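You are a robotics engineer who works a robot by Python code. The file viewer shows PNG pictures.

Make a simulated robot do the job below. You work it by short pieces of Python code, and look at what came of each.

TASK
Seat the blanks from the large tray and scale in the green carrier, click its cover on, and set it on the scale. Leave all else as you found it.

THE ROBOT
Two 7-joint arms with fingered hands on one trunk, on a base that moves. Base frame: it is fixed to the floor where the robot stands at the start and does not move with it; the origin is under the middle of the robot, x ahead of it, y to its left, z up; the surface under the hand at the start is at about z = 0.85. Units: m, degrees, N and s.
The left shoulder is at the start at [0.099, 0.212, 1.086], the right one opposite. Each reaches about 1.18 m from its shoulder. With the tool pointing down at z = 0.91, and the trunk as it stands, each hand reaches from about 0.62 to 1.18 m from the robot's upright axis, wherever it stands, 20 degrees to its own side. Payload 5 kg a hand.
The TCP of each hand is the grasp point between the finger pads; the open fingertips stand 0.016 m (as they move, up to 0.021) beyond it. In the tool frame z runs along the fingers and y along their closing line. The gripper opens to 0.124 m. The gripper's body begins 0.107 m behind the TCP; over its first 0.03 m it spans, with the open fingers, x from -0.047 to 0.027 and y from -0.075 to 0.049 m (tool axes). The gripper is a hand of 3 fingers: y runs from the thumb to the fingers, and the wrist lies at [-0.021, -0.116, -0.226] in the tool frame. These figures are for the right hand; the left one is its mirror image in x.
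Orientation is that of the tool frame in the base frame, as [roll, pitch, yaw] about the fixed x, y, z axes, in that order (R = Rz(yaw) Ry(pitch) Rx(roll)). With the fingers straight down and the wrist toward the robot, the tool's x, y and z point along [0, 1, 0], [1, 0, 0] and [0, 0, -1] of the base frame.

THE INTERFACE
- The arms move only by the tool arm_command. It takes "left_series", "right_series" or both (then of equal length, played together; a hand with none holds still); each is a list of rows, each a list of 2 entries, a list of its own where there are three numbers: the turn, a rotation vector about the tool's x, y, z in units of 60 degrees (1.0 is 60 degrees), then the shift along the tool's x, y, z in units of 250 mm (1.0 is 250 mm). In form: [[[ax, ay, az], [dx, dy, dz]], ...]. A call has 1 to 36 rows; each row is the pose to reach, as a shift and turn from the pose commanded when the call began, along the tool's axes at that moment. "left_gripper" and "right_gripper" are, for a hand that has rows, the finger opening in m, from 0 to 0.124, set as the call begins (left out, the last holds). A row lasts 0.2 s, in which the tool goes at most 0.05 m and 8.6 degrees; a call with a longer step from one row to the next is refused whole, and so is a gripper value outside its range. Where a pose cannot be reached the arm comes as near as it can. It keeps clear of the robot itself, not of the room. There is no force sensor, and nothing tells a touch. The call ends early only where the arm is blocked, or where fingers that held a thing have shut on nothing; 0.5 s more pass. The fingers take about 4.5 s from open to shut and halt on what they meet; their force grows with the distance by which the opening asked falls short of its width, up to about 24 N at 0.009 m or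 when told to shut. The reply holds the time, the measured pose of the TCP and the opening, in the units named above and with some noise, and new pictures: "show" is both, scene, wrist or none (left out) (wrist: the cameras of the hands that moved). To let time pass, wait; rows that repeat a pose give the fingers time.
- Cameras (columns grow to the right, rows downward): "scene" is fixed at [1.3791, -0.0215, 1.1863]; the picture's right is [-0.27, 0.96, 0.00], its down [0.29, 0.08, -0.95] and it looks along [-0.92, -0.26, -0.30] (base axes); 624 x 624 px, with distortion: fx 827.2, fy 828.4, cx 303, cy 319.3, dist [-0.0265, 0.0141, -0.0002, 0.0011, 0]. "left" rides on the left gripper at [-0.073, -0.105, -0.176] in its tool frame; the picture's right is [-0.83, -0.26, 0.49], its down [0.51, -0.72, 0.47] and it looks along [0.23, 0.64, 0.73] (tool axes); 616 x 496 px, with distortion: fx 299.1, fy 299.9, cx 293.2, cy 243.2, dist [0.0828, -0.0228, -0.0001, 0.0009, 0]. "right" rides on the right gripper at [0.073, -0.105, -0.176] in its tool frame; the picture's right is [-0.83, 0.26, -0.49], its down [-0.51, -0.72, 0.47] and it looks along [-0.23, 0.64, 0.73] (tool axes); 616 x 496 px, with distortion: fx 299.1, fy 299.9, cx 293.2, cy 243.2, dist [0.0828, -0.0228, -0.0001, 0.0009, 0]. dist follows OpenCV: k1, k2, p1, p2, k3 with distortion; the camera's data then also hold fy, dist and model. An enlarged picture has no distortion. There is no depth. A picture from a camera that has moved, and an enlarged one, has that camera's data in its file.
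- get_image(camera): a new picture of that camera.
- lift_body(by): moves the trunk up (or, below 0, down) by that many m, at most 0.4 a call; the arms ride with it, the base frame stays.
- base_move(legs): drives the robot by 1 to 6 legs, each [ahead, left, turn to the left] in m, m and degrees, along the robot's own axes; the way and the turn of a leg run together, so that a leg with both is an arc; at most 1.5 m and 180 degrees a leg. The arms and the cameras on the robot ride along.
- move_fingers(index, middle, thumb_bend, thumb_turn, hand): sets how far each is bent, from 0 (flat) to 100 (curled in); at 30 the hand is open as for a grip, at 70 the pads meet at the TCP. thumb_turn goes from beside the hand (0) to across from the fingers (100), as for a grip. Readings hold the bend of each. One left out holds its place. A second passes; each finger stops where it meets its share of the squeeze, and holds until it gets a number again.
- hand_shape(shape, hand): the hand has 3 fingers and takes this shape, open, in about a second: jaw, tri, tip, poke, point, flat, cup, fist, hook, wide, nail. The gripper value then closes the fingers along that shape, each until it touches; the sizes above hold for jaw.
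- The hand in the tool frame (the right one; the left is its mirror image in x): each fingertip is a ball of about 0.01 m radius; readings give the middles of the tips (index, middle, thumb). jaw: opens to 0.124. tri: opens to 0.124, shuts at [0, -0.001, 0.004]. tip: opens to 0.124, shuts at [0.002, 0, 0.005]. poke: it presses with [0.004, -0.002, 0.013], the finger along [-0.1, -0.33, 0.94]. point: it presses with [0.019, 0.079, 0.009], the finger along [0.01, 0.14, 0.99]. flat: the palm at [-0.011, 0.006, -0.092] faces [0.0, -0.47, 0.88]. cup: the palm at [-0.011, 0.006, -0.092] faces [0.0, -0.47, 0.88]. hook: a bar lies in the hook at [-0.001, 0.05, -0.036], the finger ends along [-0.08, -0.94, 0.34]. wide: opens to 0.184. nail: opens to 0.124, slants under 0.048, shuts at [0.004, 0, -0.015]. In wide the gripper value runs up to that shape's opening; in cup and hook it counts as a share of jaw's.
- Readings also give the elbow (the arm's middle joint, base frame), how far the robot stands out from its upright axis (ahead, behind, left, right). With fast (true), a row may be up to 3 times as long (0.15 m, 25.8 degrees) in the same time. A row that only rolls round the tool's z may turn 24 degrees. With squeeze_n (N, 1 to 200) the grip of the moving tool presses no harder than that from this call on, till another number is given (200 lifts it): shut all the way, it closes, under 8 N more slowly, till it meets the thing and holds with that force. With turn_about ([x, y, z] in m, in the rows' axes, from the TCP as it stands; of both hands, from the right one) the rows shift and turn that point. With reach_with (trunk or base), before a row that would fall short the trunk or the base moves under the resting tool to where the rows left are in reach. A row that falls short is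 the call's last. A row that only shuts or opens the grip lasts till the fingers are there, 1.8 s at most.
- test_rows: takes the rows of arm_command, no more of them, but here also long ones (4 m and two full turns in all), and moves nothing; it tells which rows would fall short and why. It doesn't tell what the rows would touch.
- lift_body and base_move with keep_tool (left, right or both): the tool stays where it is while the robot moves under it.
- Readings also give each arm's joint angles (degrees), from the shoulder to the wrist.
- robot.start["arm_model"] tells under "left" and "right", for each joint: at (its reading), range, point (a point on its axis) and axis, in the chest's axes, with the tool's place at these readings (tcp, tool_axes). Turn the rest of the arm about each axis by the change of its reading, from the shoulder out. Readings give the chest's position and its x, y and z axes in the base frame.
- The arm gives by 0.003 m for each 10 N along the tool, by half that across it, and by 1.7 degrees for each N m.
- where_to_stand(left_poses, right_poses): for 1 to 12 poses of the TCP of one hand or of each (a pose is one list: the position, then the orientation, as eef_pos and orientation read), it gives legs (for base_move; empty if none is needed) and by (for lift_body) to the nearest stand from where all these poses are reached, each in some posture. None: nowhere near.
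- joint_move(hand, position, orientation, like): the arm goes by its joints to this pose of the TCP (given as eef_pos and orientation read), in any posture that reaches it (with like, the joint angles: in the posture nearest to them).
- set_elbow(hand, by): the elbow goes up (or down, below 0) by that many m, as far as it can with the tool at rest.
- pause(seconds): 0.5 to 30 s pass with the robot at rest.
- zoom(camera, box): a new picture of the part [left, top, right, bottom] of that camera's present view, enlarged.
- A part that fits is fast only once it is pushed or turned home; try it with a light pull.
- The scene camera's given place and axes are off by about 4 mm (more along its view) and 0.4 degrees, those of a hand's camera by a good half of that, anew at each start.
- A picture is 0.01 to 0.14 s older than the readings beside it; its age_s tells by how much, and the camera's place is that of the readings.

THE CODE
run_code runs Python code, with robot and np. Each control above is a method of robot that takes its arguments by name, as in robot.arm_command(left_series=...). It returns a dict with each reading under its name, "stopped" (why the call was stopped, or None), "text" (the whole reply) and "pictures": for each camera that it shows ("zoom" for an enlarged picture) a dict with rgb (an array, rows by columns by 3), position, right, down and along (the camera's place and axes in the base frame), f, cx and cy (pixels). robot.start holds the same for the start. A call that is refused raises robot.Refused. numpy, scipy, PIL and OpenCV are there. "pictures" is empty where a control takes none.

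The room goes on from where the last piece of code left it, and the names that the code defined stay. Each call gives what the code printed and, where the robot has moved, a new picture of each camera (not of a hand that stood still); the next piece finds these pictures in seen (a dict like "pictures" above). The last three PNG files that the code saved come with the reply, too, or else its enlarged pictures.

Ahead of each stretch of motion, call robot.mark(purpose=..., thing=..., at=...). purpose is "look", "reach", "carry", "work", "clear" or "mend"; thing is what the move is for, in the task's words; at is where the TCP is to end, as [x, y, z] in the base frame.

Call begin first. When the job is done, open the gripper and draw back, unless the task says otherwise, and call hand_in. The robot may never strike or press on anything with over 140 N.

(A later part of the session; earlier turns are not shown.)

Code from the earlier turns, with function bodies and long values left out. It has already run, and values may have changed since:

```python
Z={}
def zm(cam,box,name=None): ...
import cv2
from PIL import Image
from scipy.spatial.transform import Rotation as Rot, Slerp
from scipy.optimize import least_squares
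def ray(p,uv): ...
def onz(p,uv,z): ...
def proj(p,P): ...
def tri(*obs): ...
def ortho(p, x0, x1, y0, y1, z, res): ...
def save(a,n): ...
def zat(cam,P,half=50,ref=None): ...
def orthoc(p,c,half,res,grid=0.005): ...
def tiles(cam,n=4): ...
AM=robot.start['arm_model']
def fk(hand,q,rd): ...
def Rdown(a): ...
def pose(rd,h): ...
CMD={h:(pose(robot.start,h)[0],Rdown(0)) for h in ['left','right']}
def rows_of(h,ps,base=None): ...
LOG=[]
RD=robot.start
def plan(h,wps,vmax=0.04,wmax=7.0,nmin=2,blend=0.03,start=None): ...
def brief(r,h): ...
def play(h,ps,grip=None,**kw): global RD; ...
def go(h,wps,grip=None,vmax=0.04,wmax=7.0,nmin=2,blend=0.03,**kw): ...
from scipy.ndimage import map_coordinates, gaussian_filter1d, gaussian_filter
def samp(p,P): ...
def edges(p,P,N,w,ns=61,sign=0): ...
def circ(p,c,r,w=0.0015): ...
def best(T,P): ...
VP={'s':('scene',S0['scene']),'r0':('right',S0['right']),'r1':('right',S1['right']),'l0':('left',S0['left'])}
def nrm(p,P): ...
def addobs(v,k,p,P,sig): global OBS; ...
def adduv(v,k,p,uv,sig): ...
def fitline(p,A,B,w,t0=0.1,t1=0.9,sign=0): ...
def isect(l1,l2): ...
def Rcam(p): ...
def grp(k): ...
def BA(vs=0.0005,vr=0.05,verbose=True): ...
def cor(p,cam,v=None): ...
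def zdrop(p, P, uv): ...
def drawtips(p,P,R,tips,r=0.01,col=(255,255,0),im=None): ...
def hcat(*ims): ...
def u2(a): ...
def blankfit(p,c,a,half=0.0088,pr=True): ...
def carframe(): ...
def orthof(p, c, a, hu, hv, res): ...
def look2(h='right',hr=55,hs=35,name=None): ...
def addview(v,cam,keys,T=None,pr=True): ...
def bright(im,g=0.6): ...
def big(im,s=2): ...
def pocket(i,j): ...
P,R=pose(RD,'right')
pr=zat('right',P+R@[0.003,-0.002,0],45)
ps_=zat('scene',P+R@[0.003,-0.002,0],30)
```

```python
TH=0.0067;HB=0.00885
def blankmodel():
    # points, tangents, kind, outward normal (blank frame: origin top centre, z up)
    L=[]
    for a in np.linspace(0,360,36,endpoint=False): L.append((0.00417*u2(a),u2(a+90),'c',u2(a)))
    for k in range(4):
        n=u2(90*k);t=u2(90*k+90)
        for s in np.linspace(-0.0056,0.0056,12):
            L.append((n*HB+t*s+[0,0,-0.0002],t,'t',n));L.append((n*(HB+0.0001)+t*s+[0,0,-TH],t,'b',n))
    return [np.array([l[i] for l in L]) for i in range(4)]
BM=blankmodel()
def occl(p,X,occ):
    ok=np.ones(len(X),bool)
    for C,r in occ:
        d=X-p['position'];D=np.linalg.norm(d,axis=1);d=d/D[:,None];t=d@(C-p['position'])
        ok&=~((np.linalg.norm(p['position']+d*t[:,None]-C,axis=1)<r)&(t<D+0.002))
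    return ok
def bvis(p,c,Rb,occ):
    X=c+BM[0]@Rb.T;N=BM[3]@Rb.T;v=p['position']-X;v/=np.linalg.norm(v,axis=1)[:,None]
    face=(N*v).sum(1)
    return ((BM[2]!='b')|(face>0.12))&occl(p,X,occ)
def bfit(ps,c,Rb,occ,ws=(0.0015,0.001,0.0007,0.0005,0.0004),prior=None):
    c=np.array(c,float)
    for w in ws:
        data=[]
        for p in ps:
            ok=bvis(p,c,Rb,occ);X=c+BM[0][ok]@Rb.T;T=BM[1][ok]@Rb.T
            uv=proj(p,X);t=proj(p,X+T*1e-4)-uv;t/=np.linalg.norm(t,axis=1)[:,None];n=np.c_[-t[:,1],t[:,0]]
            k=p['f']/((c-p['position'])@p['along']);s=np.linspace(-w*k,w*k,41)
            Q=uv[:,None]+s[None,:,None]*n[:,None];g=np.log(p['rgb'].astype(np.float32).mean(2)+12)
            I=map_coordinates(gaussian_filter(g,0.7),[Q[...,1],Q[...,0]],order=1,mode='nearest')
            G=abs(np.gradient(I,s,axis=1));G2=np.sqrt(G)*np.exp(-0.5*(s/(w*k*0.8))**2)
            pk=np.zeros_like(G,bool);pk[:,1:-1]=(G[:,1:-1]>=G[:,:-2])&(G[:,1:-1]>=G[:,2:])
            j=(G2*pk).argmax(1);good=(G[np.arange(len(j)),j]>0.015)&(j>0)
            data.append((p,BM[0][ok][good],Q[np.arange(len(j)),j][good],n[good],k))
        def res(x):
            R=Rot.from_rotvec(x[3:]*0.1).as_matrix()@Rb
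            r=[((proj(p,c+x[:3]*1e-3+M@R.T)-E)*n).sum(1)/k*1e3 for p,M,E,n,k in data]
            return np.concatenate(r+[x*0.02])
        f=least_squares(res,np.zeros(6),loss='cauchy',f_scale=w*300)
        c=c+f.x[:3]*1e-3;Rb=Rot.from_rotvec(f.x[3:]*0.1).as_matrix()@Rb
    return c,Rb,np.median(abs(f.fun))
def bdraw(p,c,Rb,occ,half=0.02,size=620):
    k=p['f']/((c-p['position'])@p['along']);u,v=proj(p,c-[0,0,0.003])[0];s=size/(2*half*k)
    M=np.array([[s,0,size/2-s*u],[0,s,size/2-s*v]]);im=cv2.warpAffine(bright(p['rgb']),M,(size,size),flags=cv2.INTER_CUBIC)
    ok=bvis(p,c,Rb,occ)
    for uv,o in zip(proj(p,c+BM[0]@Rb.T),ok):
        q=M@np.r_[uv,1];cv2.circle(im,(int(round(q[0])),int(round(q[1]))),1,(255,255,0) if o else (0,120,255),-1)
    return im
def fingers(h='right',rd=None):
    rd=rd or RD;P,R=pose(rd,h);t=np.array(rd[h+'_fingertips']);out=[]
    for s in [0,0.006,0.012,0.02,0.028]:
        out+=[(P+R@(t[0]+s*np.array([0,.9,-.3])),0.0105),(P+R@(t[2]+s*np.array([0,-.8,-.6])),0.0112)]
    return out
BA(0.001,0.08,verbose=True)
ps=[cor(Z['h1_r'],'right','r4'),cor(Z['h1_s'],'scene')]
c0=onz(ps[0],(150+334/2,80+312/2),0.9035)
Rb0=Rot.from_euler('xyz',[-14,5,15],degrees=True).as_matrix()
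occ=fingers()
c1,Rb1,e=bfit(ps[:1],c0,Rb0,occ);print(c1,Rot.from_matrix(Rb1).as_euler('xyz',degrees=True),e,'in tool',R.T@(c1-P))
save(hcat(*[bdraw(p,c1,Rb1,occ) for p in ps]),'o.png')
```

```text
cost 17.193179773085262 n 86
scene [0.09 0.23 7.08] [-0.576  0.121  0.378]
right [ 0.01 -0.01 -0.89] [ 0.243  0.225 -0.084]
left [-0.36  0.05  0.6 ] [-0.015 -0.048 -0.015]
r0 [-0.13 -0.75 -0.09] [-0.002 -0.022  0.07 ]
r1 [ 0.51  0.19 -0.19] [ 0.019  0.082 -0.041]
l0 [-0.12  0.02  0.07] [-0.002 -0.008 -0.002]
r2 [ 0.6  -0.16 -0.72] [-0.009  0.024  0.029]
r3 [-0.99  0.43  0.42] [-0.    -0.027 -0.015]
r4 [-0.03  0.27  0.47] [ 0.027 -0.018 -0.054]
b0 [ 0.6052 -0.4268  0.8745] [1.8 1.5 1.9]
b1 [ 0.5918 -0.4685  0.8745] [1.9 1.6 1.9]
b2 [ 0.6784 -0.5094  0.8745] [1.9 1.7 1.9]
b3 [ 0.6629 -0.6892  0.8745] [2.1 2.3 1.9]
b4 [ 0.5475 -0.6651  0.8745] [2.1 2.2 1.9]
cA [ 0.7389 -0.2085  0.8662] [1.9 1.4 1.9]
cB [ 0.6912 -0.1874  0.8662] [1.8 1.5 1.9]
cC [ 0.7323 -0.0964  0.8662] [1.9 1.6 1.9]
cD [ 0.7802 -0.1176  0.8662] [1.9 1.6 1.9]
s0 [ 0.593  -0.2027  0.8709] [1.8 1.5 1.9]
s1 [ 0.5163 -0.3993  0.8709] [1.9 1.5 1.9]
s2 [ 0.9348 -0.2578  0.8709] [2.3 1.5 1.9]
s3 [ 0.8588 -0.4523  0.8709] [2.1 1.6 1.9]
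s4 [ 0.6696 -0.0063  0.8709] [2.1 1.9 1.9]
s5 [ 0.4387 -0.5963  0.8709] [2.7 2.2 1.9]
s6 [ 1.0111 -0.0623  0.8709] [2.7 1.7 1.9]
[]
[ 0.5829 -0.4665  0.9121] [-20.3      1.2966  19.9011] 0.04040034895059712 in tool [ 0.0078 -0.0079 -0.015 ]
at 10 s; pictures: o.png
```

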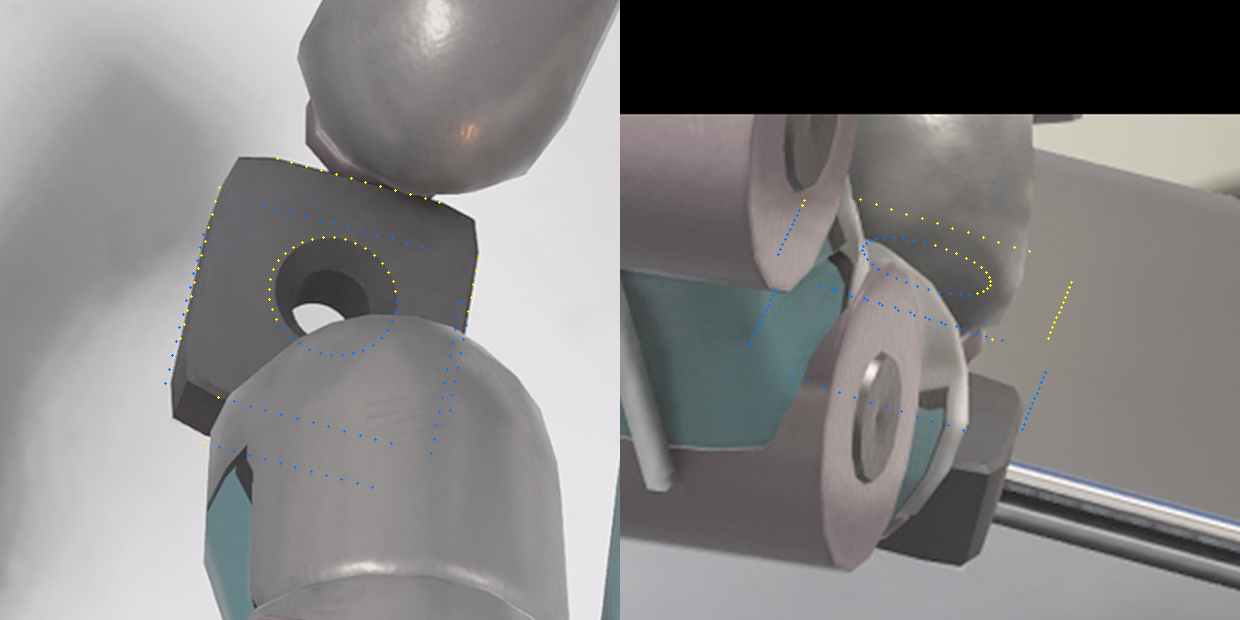

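```python
KC=0.00835
def cfit(obs,c,Rb,shift=True):
    # obs: (picture, (sx,sy,level), uv); sx=sy=0 is the hole centre
    def res(x):
        R=Rot.from_rotvec(x[3:6]*0.1).as_matrix()@Rb;r=[]
        for p,(sx,sy,l),uv in obs:
            X=c+x[:3]*1e-3+R@[sx*KC,sy*KC,-TH*l if l else (-0.0003 if sx else 0)]
            r+=list((proj(p,X)[0]-uv)/p['f']*((X-p['position'])@p['along'])*1e3)
        return np.array(r)
    f=least_squares(res,np.zeros(6));print('res',np.round(f.fun,2))
    return c+f.x[:3]*1e-3,Rot.from_rotvec(f.x[3:6]*0.1).as_matrix()@Rb
h=lambda u,v:(150+u/2,80+v/2);s=lambda u,v:(150+(u-640)/2,120+v/2)
obs=[(ps[0],(1,1,0),h(203,130)),(ps[0],(1,-1,0),h(522,216)),(ps[0],(-1,1,0),h(132,430)),(ps[0],(-1,1,1),h(116,481)),(ps[0],(0,0,0),h(335,315)),
(ps[1],(-1,1,0),s(1092,90)),(ps[1],(1,1,0),s(1062,192)),(ps[1],(1,1,1),s(1030,301))]
c1,Rb1=cfit(obs,c0,Rb0);print(c1,Rot.from_matrix(Rb1).as_euler('xyz',degrees=True),'in tool',R.T@(c1-P))
save(hcat(*[bdraw(p,c1,Rb1,occ) for p in ps]),'o.png')
```

```text
res [-0.05  0.11 -0.3  -0.11  0.14 -0.11 -0.08  0.01 -0.15  0.01 -0.02  0.05 -0.24 -0.11 -0.14 -0.12]
[ 0.5878 -0.4682  0.905 ] [-18.6388   0.7787  21.4544] in tool [ 0.0048 -0.0036 -0.0079]
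at 10 s; pictures: o.png
```

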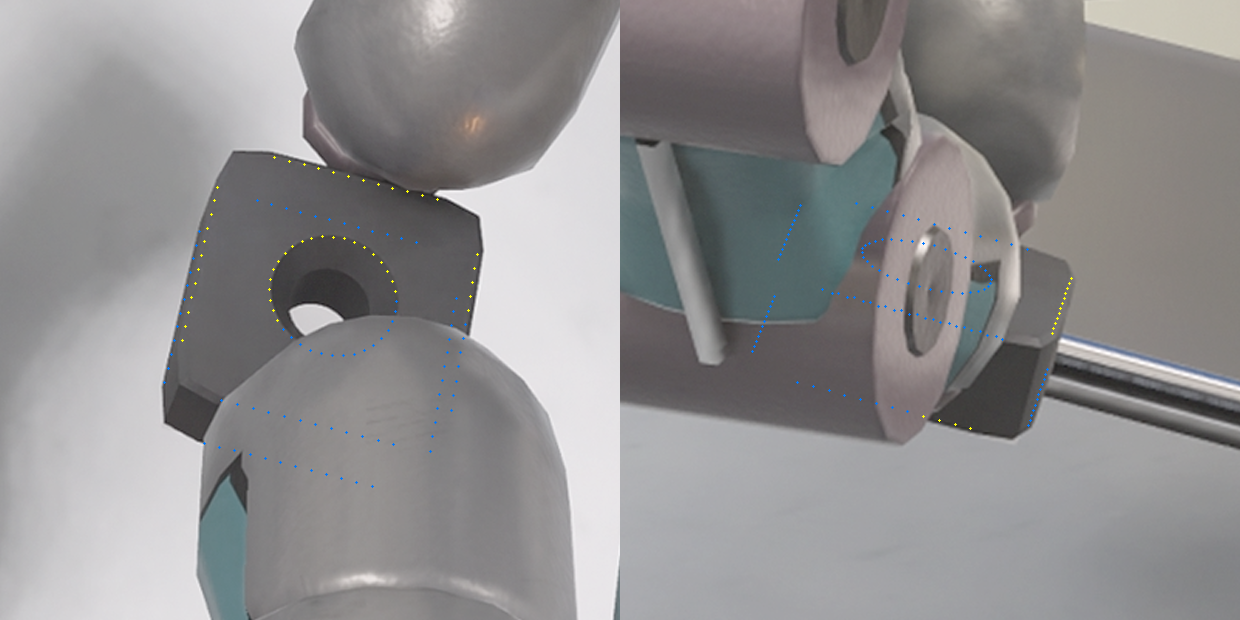

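```python
HB=0.00905;KC=0.0085;BM=blankmodel()
c1,Rb1=cfit(obs,c0,Rb0);print(c1,Rot.from_matrix(Rb1).as_euler('xyz',degrees=True))
def Rz(a): return Rot.from_euler('z',a,degrees=True).as_matrix()
def toolfor(h,c,Rb,ct,Rt):
    P,R=CMD[h];D=Rt@Rb.T;return np.array(ct)+D@(P-c),D@R
cc,ca=carframe()
Pt,Rt=toolfor('right',c1,Rb1,pocket(-1,1)+[0,0,TH+0.008],Rz(ca));print(Pt,Rot.from_matrix(Rt).as_euler('xyz',degrees=True))
path=plan('right',[(Pt+[0,0,0.012],Rt),(Pt,Rt)],vmax=0.028,wmax=5,blend=0.02)
t=robot.test_rows(right_series=rows_of('right',path))['text'];print(len(path),t)
if t.startswith('every'):
    robot.mark(purpose='carry',thing='first blank to the green carrier',at=list(map(float,Pt-[0,0,0.01])))
    r=play('right',path)
    _=look2(name='p1')
```

```text
res [-0.07 -0.05 -0.06 -0.14  0.1  -0.01 -0.18  0.1  -0.04  0.04  0.02 -0.01 -0.22 -0.04 -0.05 -0.03]
[ 0.5879 -0.4683  0.9049] [-18.082    0.9115  21.5067]
[ 0.7131 -0.1779  0.8706] [-179.0141  -18.0782  149.4898]
14 every row is in reach
right fingertips at the last pose, as now bent (base frame): [[0.719, -0.166, 0.886], [0.741, -0.197, 0.931], [0.706, -0.197, 0.888]]
t 12.6 stop stopped in row 9 (right hand): the arm was blocked; the commanded pose is now the measured one | right [0.6549, -0.3184, 0.8893] [-177.3, -9.2, 128.6] grip 0.0105 bend [74.0, 99.0, 50.0, 100.0] 
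  tips [[0.006, 0.0142, -0.0147], [-0.0132, -0.0022, -0.0684], [0.0039, -0.0187, -0.0163]] 
  q [76.3, 65.8, -25.1, 115.1, 88.9, -78.9, 1.6] elbow [0.2578, -0.6398, 0.9446] cmd [ 0.7131 -0.1779  0.8706] chest [0.0834, 0.001, 1.0971]
t: 12.6
left_eef_pos: [0.7405, 0.1856, 1.0238]
left_orientation: [180.0, -0.1, 90.1]
left_grip_width: 0.1238
left_shape: jaw
left_bend: [30.0, 30.0, 30.0, 97.0]
left_fingertips: [[-0.0087, 0.07, 0.0035], [0.0159, 0.0707, 0.0052], [0.0, -0.072, 0.0018]]
left_joint angles: [98.8, 34.6, -30.4, 115.8, 46.8, -115.2, 43.4]
left_elbow: [0.4735, 0.4679, 0.926]
right_eef_pos: [0.6549, -0.3184, 0.8893]
right_orientation: [-177.3, -9.2, 128.6]
right_grip_width: 0.0105
right_shape: nail
right_bend: [74.0, 99.0, 50.0, 100.0]
right_fingertips: [[0.006, 0.0142, -0.0147], [-0.0132, -0.0022, -0.0684], [0.0039, -0.0187, -0.0163]]
right_joint angles: [76.3, 65.8, -25.1, 115.1, 88.9, -78.9, 1.6]
right_elbow: [0.2578, -0.6398, 0.9446]
right joints allow a turn about the tool's z of: [170.0, -170.0]
trunk travel left (down, up): [-0.274, 0.289]
robot x, y, heading: [0.0057, -0.0014, 0.2]
stands out: [0.836, 0.297, 0.561, 0.736]
chest position: [0.0834, 0.001, 1.0971]
chest axes: [[0.8072, 0.0, -0.5903], [-0.0002, 1.0, -0.0003], [0.5903, 0.0004, 0.8072]]
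stopped in row 9 (right hand): the arm was blocked; the commanded pose is now the measured one
cam in tool [ 0.0742 -0.1041 -0.177 ] fk [ 0.656  -0.3165  0.8894]
at 13 s; pictures: scene, right, o.png
```

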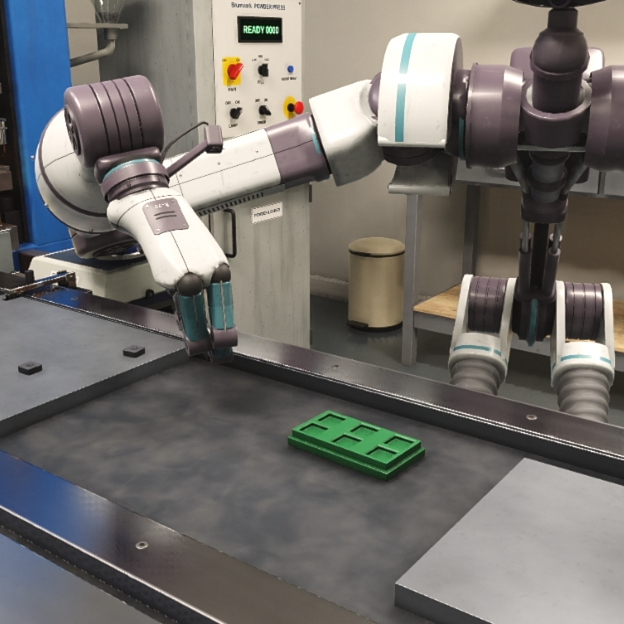

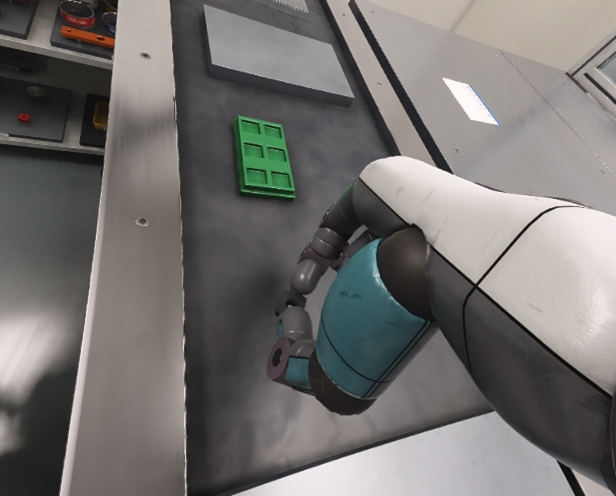

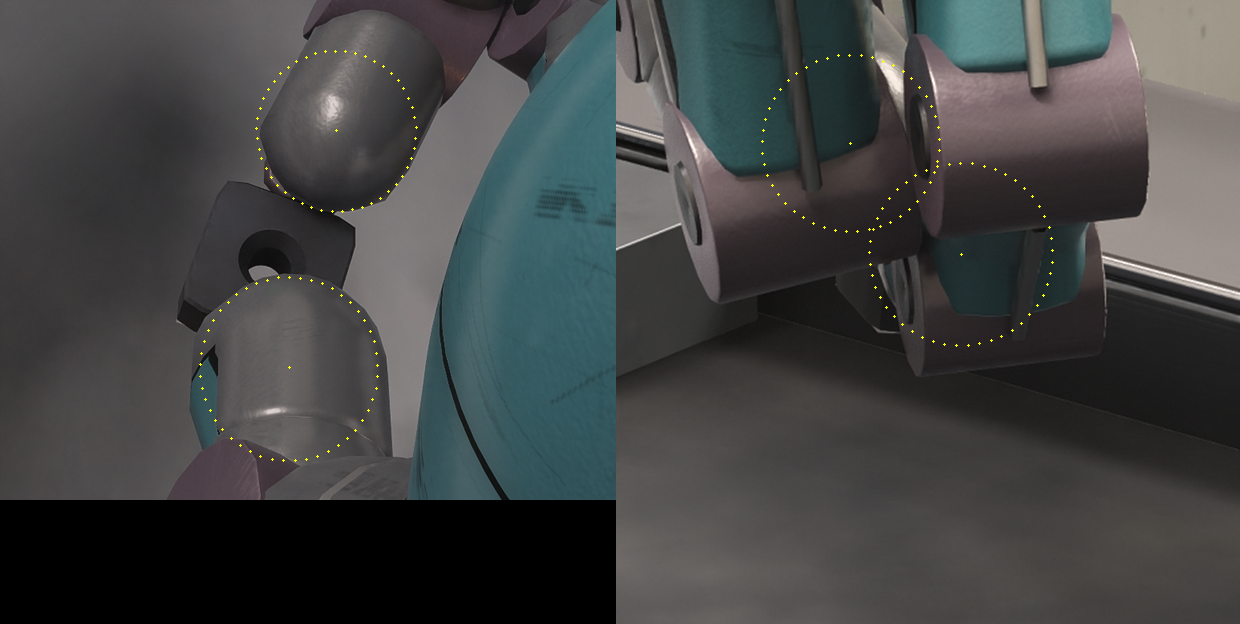

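```python
CMD['right']=pose(RD,'right')
a=zm('scene',[20,190,230,330]);b=zm('scene',[65,200,170,300])
print(fk('right',RD['right_joint angles'],RD)[2])
save(hcat(a['rgb'],np.array(Image.open('003_zoom.png').convert('RGB'))),'o.png')
save(hcat(b['rgb'],Z['s_sc']['rgb']),'o2.png')
```

```text
[[ 0.0996 -0.127   1.0853]
 [ 0.0996 -0.2107  1.0854]
 [ 0.1375 -0.3416  1.0404]
 [ 0.2599 -0.6409  0.9459]
 [ 0.3875 -0.5909  0.9956]
 [ 0.6099 -0.4273  1.1137]
 [ 0.6296 -0.4023  1.0689]]
Traceback (most recent call last):
  File "code22", line 4, in <module>
    save(hcat(a['rgb'],np.array(Image.open('003_zoom.png').convert('RGB'))),'o.png')
                                ~~~~~~~~~~^^^^^^^^^^^^^^^^
FileNotFoundError: [Errno 2] No such file or directory: '003_zoom.png'
at 13 s; pictures: 176_zoom.png, 177_zoom.png
```

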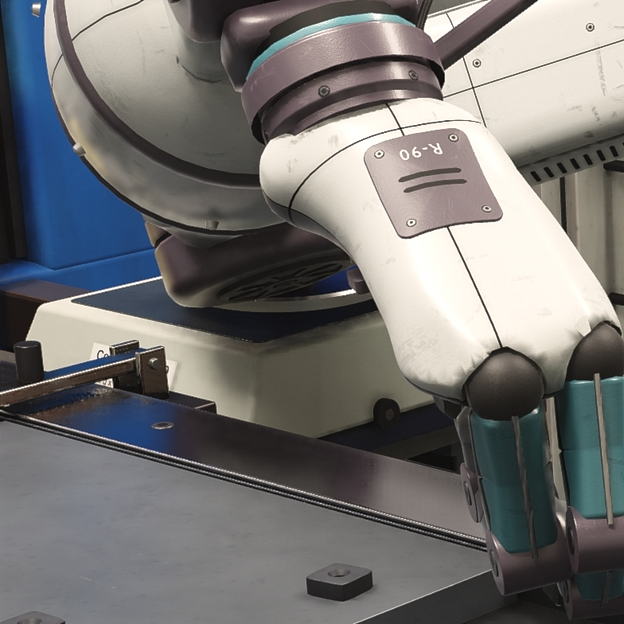

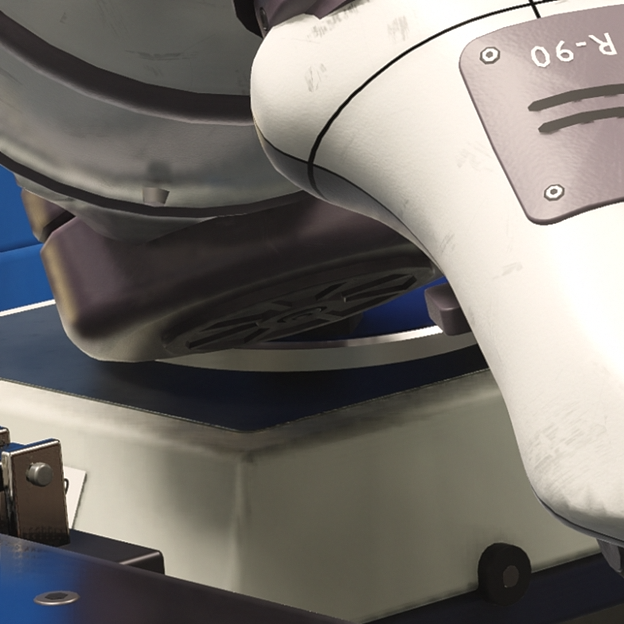

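```python
robot.mark(purpose='mend',thing='raise the elbow off the scale',at=list(map(float,CMD['right'][0])))
RDblk=RD
r=robot.set_elbow(hand='right',by=0.33);RD=r;LOG.append(('right',CMD['right'],r));print(r['text'])
b=zm('scene',[65,200,170,300]);Z['s_sc2']=b
save(hcat(b['rgb'],Z['s_sc']['rgb']),'o2.png')
```

```text
t: 17.0
left_eef_pos: [0.7408, 0.1853, 1.0234]
left_orientation: [180.0, -0.1, 90.1]
left_grip_width: 0.1238
left_shape: jaw
left_bend: [30.0, 30.0, 30.0, 97.0]
left_fingertips: [[-0.0087, 0.07, 0.0035], [0.0159, 0.0707, 0.0052], [0.0, -0.072, 0.0018]]
left_joint angles: [98.9, 34.7, -30.6, 115.8, 47.0, -115.1, 43.5]
left_elbow: [0.4724, 0.4694, 0.9274]
right_eef_pos: [0.6553, -0.3187, 0.8889]
right_orientation: [-177.2, -9.1, 128.4]
right_grip_width: 0.0106
right_shape: nail
right_bend: [74.0, 99.0, 50.0, 100.0]
right_fingertips: [[0.006, 0.0142, -0.0147], [-0.0132, -0.0022, -0.0684], [0.0019, -0.019, -0.0158]]
right_joint angles: [167.0, 73.4, -133.9, 115.1, 109.7, -47.7, -4.1]
right_elbow: [0.2371, -0.6635, 1.1758]
right hand out of reach, approached as far as the arm can: row 1
trunk travel left (down, up): [-0.274, 0.289]
robot x, y, heading: [0.0057, -0.0014, 0.2]
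stands out: [0.836, 0.297, 0.562, 0.752]
chest position: [0.0837, 0.0008, 1.0972]
chest axes: [[0.8071, -0.0001, -0.5904], [0.0, 1.0, -0.0002], [0.5904, 0.0002, 0.8071]]
at 17 s; pictures: scene, o2.png
```

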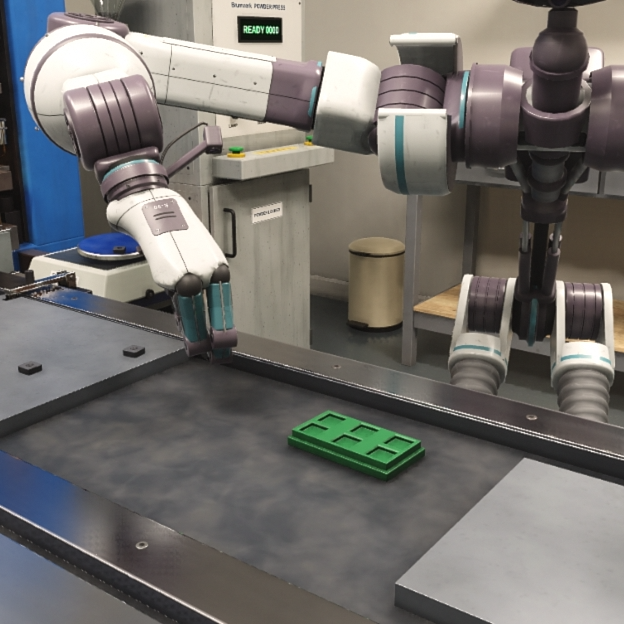

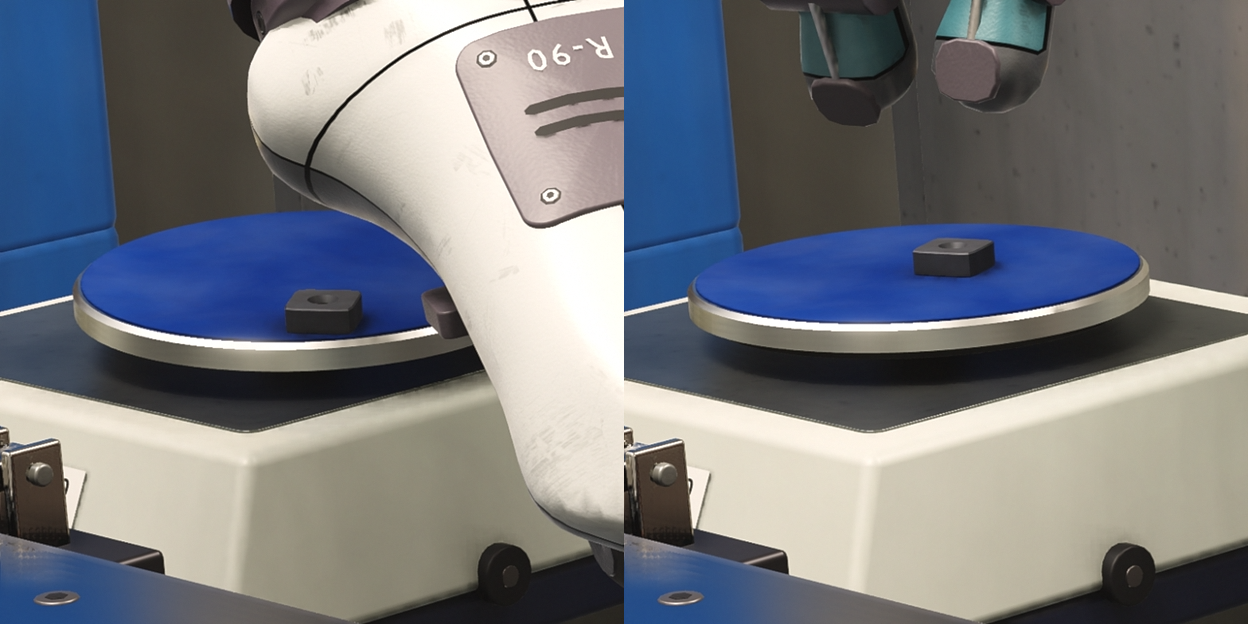

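```python
def jac(h,q,rd):
    P,R,J=fk(h,q,rd);M=np.zeros((6,7))
    for i in range(7):
        q2=np.array(q,float);q2[i]+=0.01;P2,R2,_=fk(h,q2,rd)
        M[:3,i]=(P2-P)/np.radians(0.01);M[3:,i]=Rot.from_matrix(R2@np.linalg.inv(R)).as_rotvec()/np.radians(0.01)
    return P,R,M,J
def sim(h,q,path,rd,pull=0,qref=None):
    q=np.array(q,float);out=[];rg=np.array(AM[h]['range'])
    for Pt,Rt in path:
        for it in range(8):
            P,R,M,J=jac(h,q,rd);e=np.r_[np.array(Pt)-P,Rot.from_matrix(Rt@R.T).as_rotvec()]
            Mi=M.T@np.linalg.inv(M@M.T+1e-5*np.eye(6));dq=Mi@e*(0.5 if it<3 else 1)
            if pull and it==0: dq+=(np.eye(7)-Mi@M)@np.radians((rg.mean(1) if qref is None else qref)-q)*pull
            q=np.clip(q+np.degrees(dq),rg[:,0],rg[:,1])
        out.append((q.copy(),J[3],np.linalg.norm(e)))
    return out
q0=LOG[4][2]['right_joint angles'];print(q0)
for pull,qr in [(0,None),(0.05,None),(0.05,np.array(AM['right']['at']))]:
    o=sim('right',q0,path,RD,pull,qr);print(pull)
    for k in [3,6,7,8,13]: print(k,path[k][0],np.round(o[k][0],1),o[k][1])
print(RDblk['right_joint angles'])
p1=plan('right',[([0.588,-0.471,0.915],Rdown(17))],nmin=14,start=(np.array(robot.start['right_eef_pos']),Rdown(0)))
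print(sim('right',AM['right']['at'],p1,RD)[-1],LOG[0][2]['right_joint angles'])
```

```text
[57.7, 107.5, -27.8, 123.4, 92.9, -40.6, 13.3]
0
3 [ 0.6242 -0.3968  0.8926] [ 56.6  80.9 -10.5 120.3  88.  -67.3   7.1] [ 0.1616 -0.6823  1.0208]
6 [ 0.6553 -0.3202  0.8891] [ 73.1  64.1 -20.5 115.3  87.5 -80.8   1.6] [ 0.2591 -0.6357  0.9293]
7 [ 0.6657 -0.2947  0.8879] [ 76.4  59.9 -23.  113.2  88.1 -83.3  -0.2] [ 0.2878 -0.6179  0.9145]
8 [ 0.6761 -0.2691  0.8867] [ 79.3  56.  -25.2 110.8  88.8 -85.3  -2.1] [ 0.3151 -0.5989  0.903 ]
13 [ 0.7131 -0.1779  0.8706] [ 86.2  42.9 -32.1 100.5  91.4 -90.1 -10.3] [ 0.3978 -0.5227  0.8753]
0.05
3 [ 0.6242 -0.3968  0.8926] [ 57.1  81.3 -11.3 120.3  88.3 -66.9   7.1] [ 0.1611 -0.6828  1.024 ]
6 [ 0.6553 -0.3202  0.8891] [ 73.   64.  -20.3 115.3  87.5 -80.9   1.6] [ 0.2592 -0.6354  0.9286]
7 [ 0.6657 -0.2947  0.8879] [ 76.2  59.7 -22.7 113.2  88.  -83.5  -0.2] [ 0.2882 -0.6171  0.913 ]
8 [ 0.6761 -0.2691  0.8867] [ 79.   55.7 -24.8 110.8  88.6 -85.7  -2.1] [ 0.3156 -0.5976  0.9008]
13 [ 0.7131 -0.1779  0.8706] [ 85.3  41.9 -30.4 100.5  90.4 -91.4 -10.3] [ 0.3988 -0.5167  0.868 ]
0.05
3 [ 0.6242 -0.3968  0.8926] [ 56.1  80.4  -9.8 120.3  87.8 -67.8   7. ] [ 0.1623 -0.6817  1.0173]
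6 [ 0.6553 -0.3202  0.8891] [ 74.2  65.3 -22.5 115.3  88.3 -79.4   1.6] [ 0.2567 -0.6399  0.9388]
7 [ 0.6657 -0.2947  0.8879] [ 77.9  61.6 -25.7 113.2  89.2 -81.3  -0.2] [ 0.2848 -0.6242  0.9269]
8 [ 0.6761 -0.2691  0.8867] [ 81.1  58.  -28.5 110.8  90.3 -82.9  -2.1] [ 0.3117 -0.6074  0.9179]
13 [ 0.7131 -0.1779  0.8706] [ 89.3  46.1 -37.8 100.5  94.6 -85.9 -10.6] [ 0.395  -0.5403  0.8996]
[76.3, 65.8, -25.1, 115.1, 88.9, -78.9, 1.6]
(array([ 59.6229, 109.0149, -28.0197, 123.6028,  96.5922, -41.0988,  10.2657]), array([ 0.0733, -0.6687,  1.2265]), np.float64(4.304874642288521e-16)) [59.6, 108.7, -27.9, 123.6, 96.5, -41.5, 10.4]
at 17 s; pictures: none, as the robot has not moved
```

```python
def fkJ(h,q,rd):
    m=AM[h];R=np.eye(3);t=np.zeros(3);pts_=[];ax=[]
    for i in range(7):
        p=np.array(m['point'][i]);a=np.array(m['axis'][i]);a=a/np.linalg.norm(a)
        pts_.append(R@p+t);ax.append(R@a)
        Ri=cv2.Rodrigues(a*np.radians(q[i]-m['at'][i]))[0]
        t=t+R@(p-Ri@p);R=R@Ri
    C=np.array(rd['chest axes']).T;c=np.array(rd['chest position'])
    P=C@(R@m['tcp']+t)+c;J=np.array(pts_)@C.T+c;A=np.array(ax)@C.T
    return P,C@R@np.array(m['tool_axes']).T,np.vstack([np.cross(A,P-J).T,A.T]),J
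jac=fkJ
def tour(h,q,start,stops,rd):
    cur=start
    for name,P,R in stops:
        o=sim(h,q,plan(h,[(P,R)],start=cur),rd);q=o[-1][0];cur=(np.array(P),R)
        E=np.array([x[1] for x in o]);k=E[:,2].argmin()
        print(name,np.round(q),'elbow',np.round(E[-1],2),'lowest',np.round(E[k],2),'err',round(max(x[2] for x in o),4))
    return q
car=('car',[.735,-.155,.87],Rdown(63))
stops=[('p1',Pt,Rt),('b0',[.605,-.427,.87],Rdown(77)),car,('b2',[.678,-.51,.87],Rdown(71.5)),car,('b3',[.663,-.69,.87],Rdown(38.6)),car,('b4',[.547,-.665,.87],Rdown(28.6)),car,('scale',[.22,-.65,.91],Rdown(-60)),car,('scale',[.2,-.65,.91],Rdown(-60))]
tour('right',RD['right_joint angles'],CMD['right'],stops,RD)
```

```text
p1 [ 149.   54. -122.  100.  135.  -48.  -29.] elbow [ 0.39 -0.58  1.19] lowest [ 0.25 -0.66  1.18] err 0.0
b0 [ 157.   84. -122.  108.  124.  -67.  -61.] elbow [ 0.18 -0.68  1.11] lowest [ 0.18 -0.68  1.11] err 0.0
car [ 153.   52. -124.  107.  116.  -38.  -22.] elbow [ 0.4  -0.57  1.21] lowest [ 0.19 -0.68  1.11] err 0.0
b2 [ 153.   78. -120.   91.  129.  -69.  -69.] elbow [ 0.22 -0.67  1.13] lowest [ 0.22 -0.67  1.13] err 0.0
car [ 153.   52. -124.  107.  116.  -38.  -22.] elbow [ 0.4  -0.57  1.21] lowest [ 0.22 -0.67  1.13] err 0.0
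b3 [ 161.   88. -126.   81.  120.  -65.  -52.] elbow [ 0.15 -0.69  1.1 ] lowest [ 0.15 -0.69  1.1 ] err 0.0
car [ 153.   51. -124.  107.  116.  -38.  -22.] elbow [ 0.4  -0.57  1.21] lowest [ 0.15 -0.69  1.1 ] err 0.0
b4 [ 170.  108. -120.  102.  100.  -73.  -33.] elbow [ 0.03 -0.68  0.99] lowest [ 0.03 -0.68  0.99] err 0.0
car [ 153.   51. -125.  107.  117.  -38.  -22.] elbow [ 0.4  -0.57  1.22] lowest [ 0.03 -0.68  1.  ] err 0.0
scale [ 164.  146.  -88.  144.   59. -105.   43.] elbow [-0.2  -0.51  0.86] lowest [-0.2  -0.51  0.86] err 0.1098
car [ 150.   53. -120.  107.  113.  -41.  -20.] elbow [ 0.4  -0.57  1.2 ] lowest [-0.19 -0.51  0.86] err 0.11
scale [ 164.  147.  -86.  144.   60. -104.   40.] elbow [-0.2  -0.5   0.86] lowest [-0.2  -0.5   0.85] err 0.1282
at 17 s; pictures: none, as the robot has not moved
```

```python
BOX=[250,260,340,332]
pr=zm('right',BOX);p0=Z['h1_r']
def regrid(p,like):
    s=like['f']/p['f'];M=np.array([[s,0,like['cx']-s*p['cx']],[0,s,like['cy']-s*p['cy']]])
    return cv2.warpAffine(p['rgb'],M,like['rgb'].shape[1::-1],flags=cv2.INTER_CUBIC)
save(hcat(bright(regrid(p0,pr)),bright(pr['rgb'])),'o.png')
T5=tiles('right',4)
addview('r5','right',['s0','s4','s2','s6'])
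Z['r5_car']=zat('right',cc,60)
save(Z['r5_car']['rgb'],'o2.png')
```

```text
r5 s0 off [ 0.3 -0.7] r 2.34 e 0.06 True
r5 s4 off [ 0.63 -0.06] r 2.41 e 0.02 True
r5 s2 off [-0.06  0.11] r 2.24 e 0.01 True
r5 s6 off [-0.43 -1.61] r 2.11 e 0.0 True
at 17 s; pictures: o.png, o2.png
```

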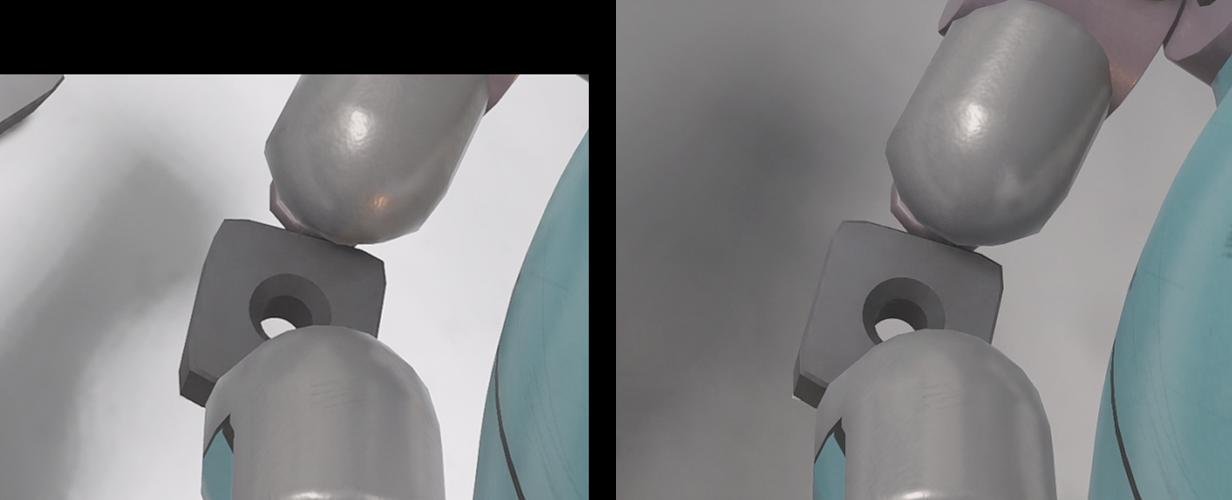

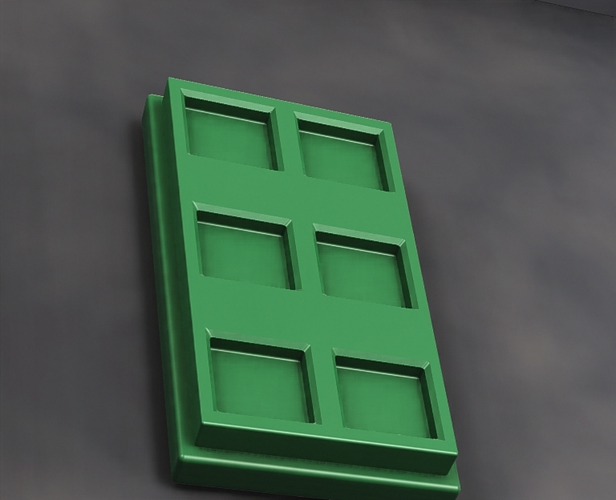

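```python
for k,uv in dict(C=(168,77),D=(392,123),A=(457,453),B=(202,423)).items(): adduv('r5','c'+k,Z['r5_car'],uv,0.0008)
def play(h,ps,grip=None,emin=1.03,**kw):
    global RD
    o=sim(h,RD[h+'_joint angles'],ps,RD);E=np.array([x[1] for x in o])
    assert E[:,2].min()>emin,('elbow low',E[E[:,2].argmin()])
    assert max(x[2] for x in o)<0.002,('reach',np.round(o[-1][0]))
    a={h+'_series':rows_of(h,ps)}
    if grip is not None: a[h+'_gripper']=float(grip)
    r=robot.arm_command(**a,**kw)
    CMD[h]=(np.array(ps[-1][0]),ps[-1][1]);RD=r
    if r['stopped']: 
        print(r['text'])
        if 'measured' in r['stopped']: CMD[h]=pose(r,h)
    LOG.append((h,CMD[h],r));brief(r,h);print('  rows',len(ps),'pred q',np.round(o[-1][0],1))
    extra=[l for l in r['text'].split('\n') if 'reach' in l or 'short' in l]
    if extra: print(extra)
    if r['stopped']: raise RuntimeError(r['stopped'])
    return r
robot.mark(purpose='carry',thing='first blank to the green carrier',at=list(map(float,Pt-[0,0,0.01])))
r=go('right',[(Pt+[0,0,0.010],Rt),(Pt,Rt)],vmax=0.028,wmax=5,blend=0.02)
_=look2(name='p1')
```

```text
t 18.9 stop None | right [0.7146, -0.1771, 0.871] [-179.0, -18.3, 149.3] grip 0.0104 bend [74.0, 99.0, 50.0, 100.0] 
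  tips [[0.006, 0.0142, -0.0147], [-0.0132, -0.0022, -0.0684], [0.0032, -0.0188, -0.0162]] 
  q [139.9, 55.8, -109.5, 100.1, 127.5, -52.7, -23.8] elbow [0.3894, -0.5893, 1.1458] cmd [ 0.7131 -0.1779  0.8706] chest [0.0823, 0.0003, 1.0982]
  rows 8 pred q [ 148.9   53.7 -121.7  100.5  135.2  -48.4  -28.9]
cam in tool [ 0.0739 -0.1054 -0.1748] fk [ 0.7142 -0.1767  0.8695]
at 19 s; pictures: scene, right, o.png
```

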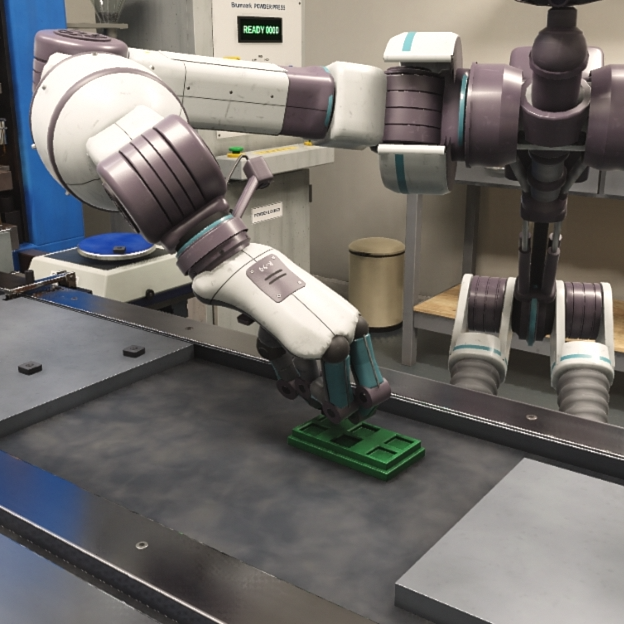

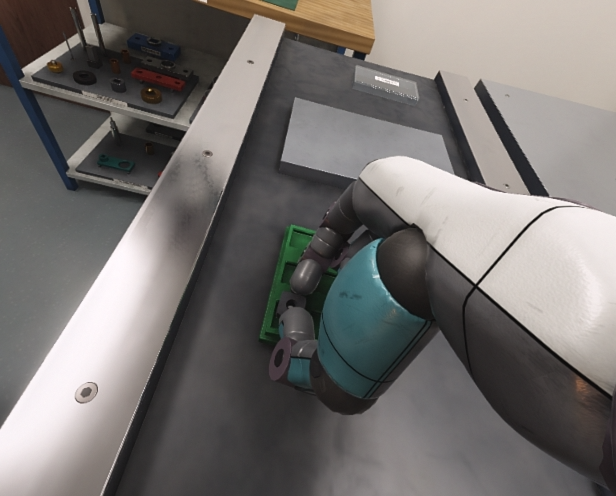

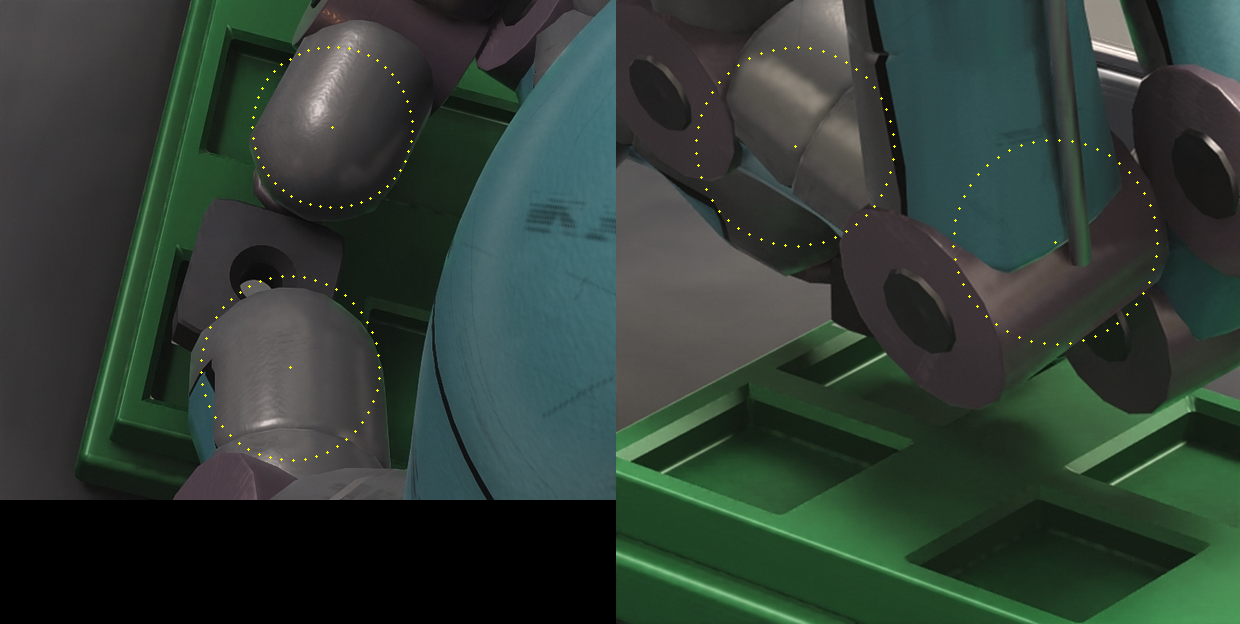

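```python
addview('r6','right',['s0','s4','s6'])
Z['r6_cov']=zm('right',[335,40,440,125])
Z['r6_car']=zm('right',[225,220,375,345])
Z['h2_r']=zm('right',[245,270,345,350]);Z['h2_s']=zat('scene',pocket(-1,1)+[0,0,0.012],30)
def cardraw(p,im=None,s=1,off=(0,0)):
    cc,ca=carframe();im=big(bright(p['rgb']),s) if im is None else im
    def rect(c,a,b):
        V=[c+u2(ca)*a*i+u2(ca+90)*b*j for i,j in [(1,1),(1,-1),(-1,-1),(-1,1),(1,1)]]
        for A,B in zip(V,V[1:]):
            for uv in proj(p,np.linspace(A,B,int(np.linalg.norm(B-A)/0.0015)+1)):
                q=(uv-off+0.5)*s-0.5;cv2.circle(im,(int(round(q[0])),int(round(q[1]))),1,(255,60,60),-1)
    rect(cc,0.0501,0.0261)
    for i in [-1,0,1]:
        for j in [-1,1]: rect(pocket(i,j),0.01075,0.01075)
    return im
save(cardraw(cor(Z['r6_car'],'right'),s=2),'o.png')
save(big(bright(Z['h2_r']['rgb'])),'o2.png');save(cardraw(cor(Z['h2_s'],'scene'),s=1.5),'o3.png')
```

```text
r6 s0 off [ 0.08 -1.64] r 2.3 e 0.06 True
r6 s4 off [ 0.2  -1.77] r 2.38 e 0.03 True
r6 s6 off [-1.05 -2.72] r 2.03 e 0.01 True
at 19 s; pictures: o.png, o2.png, o3.png
```

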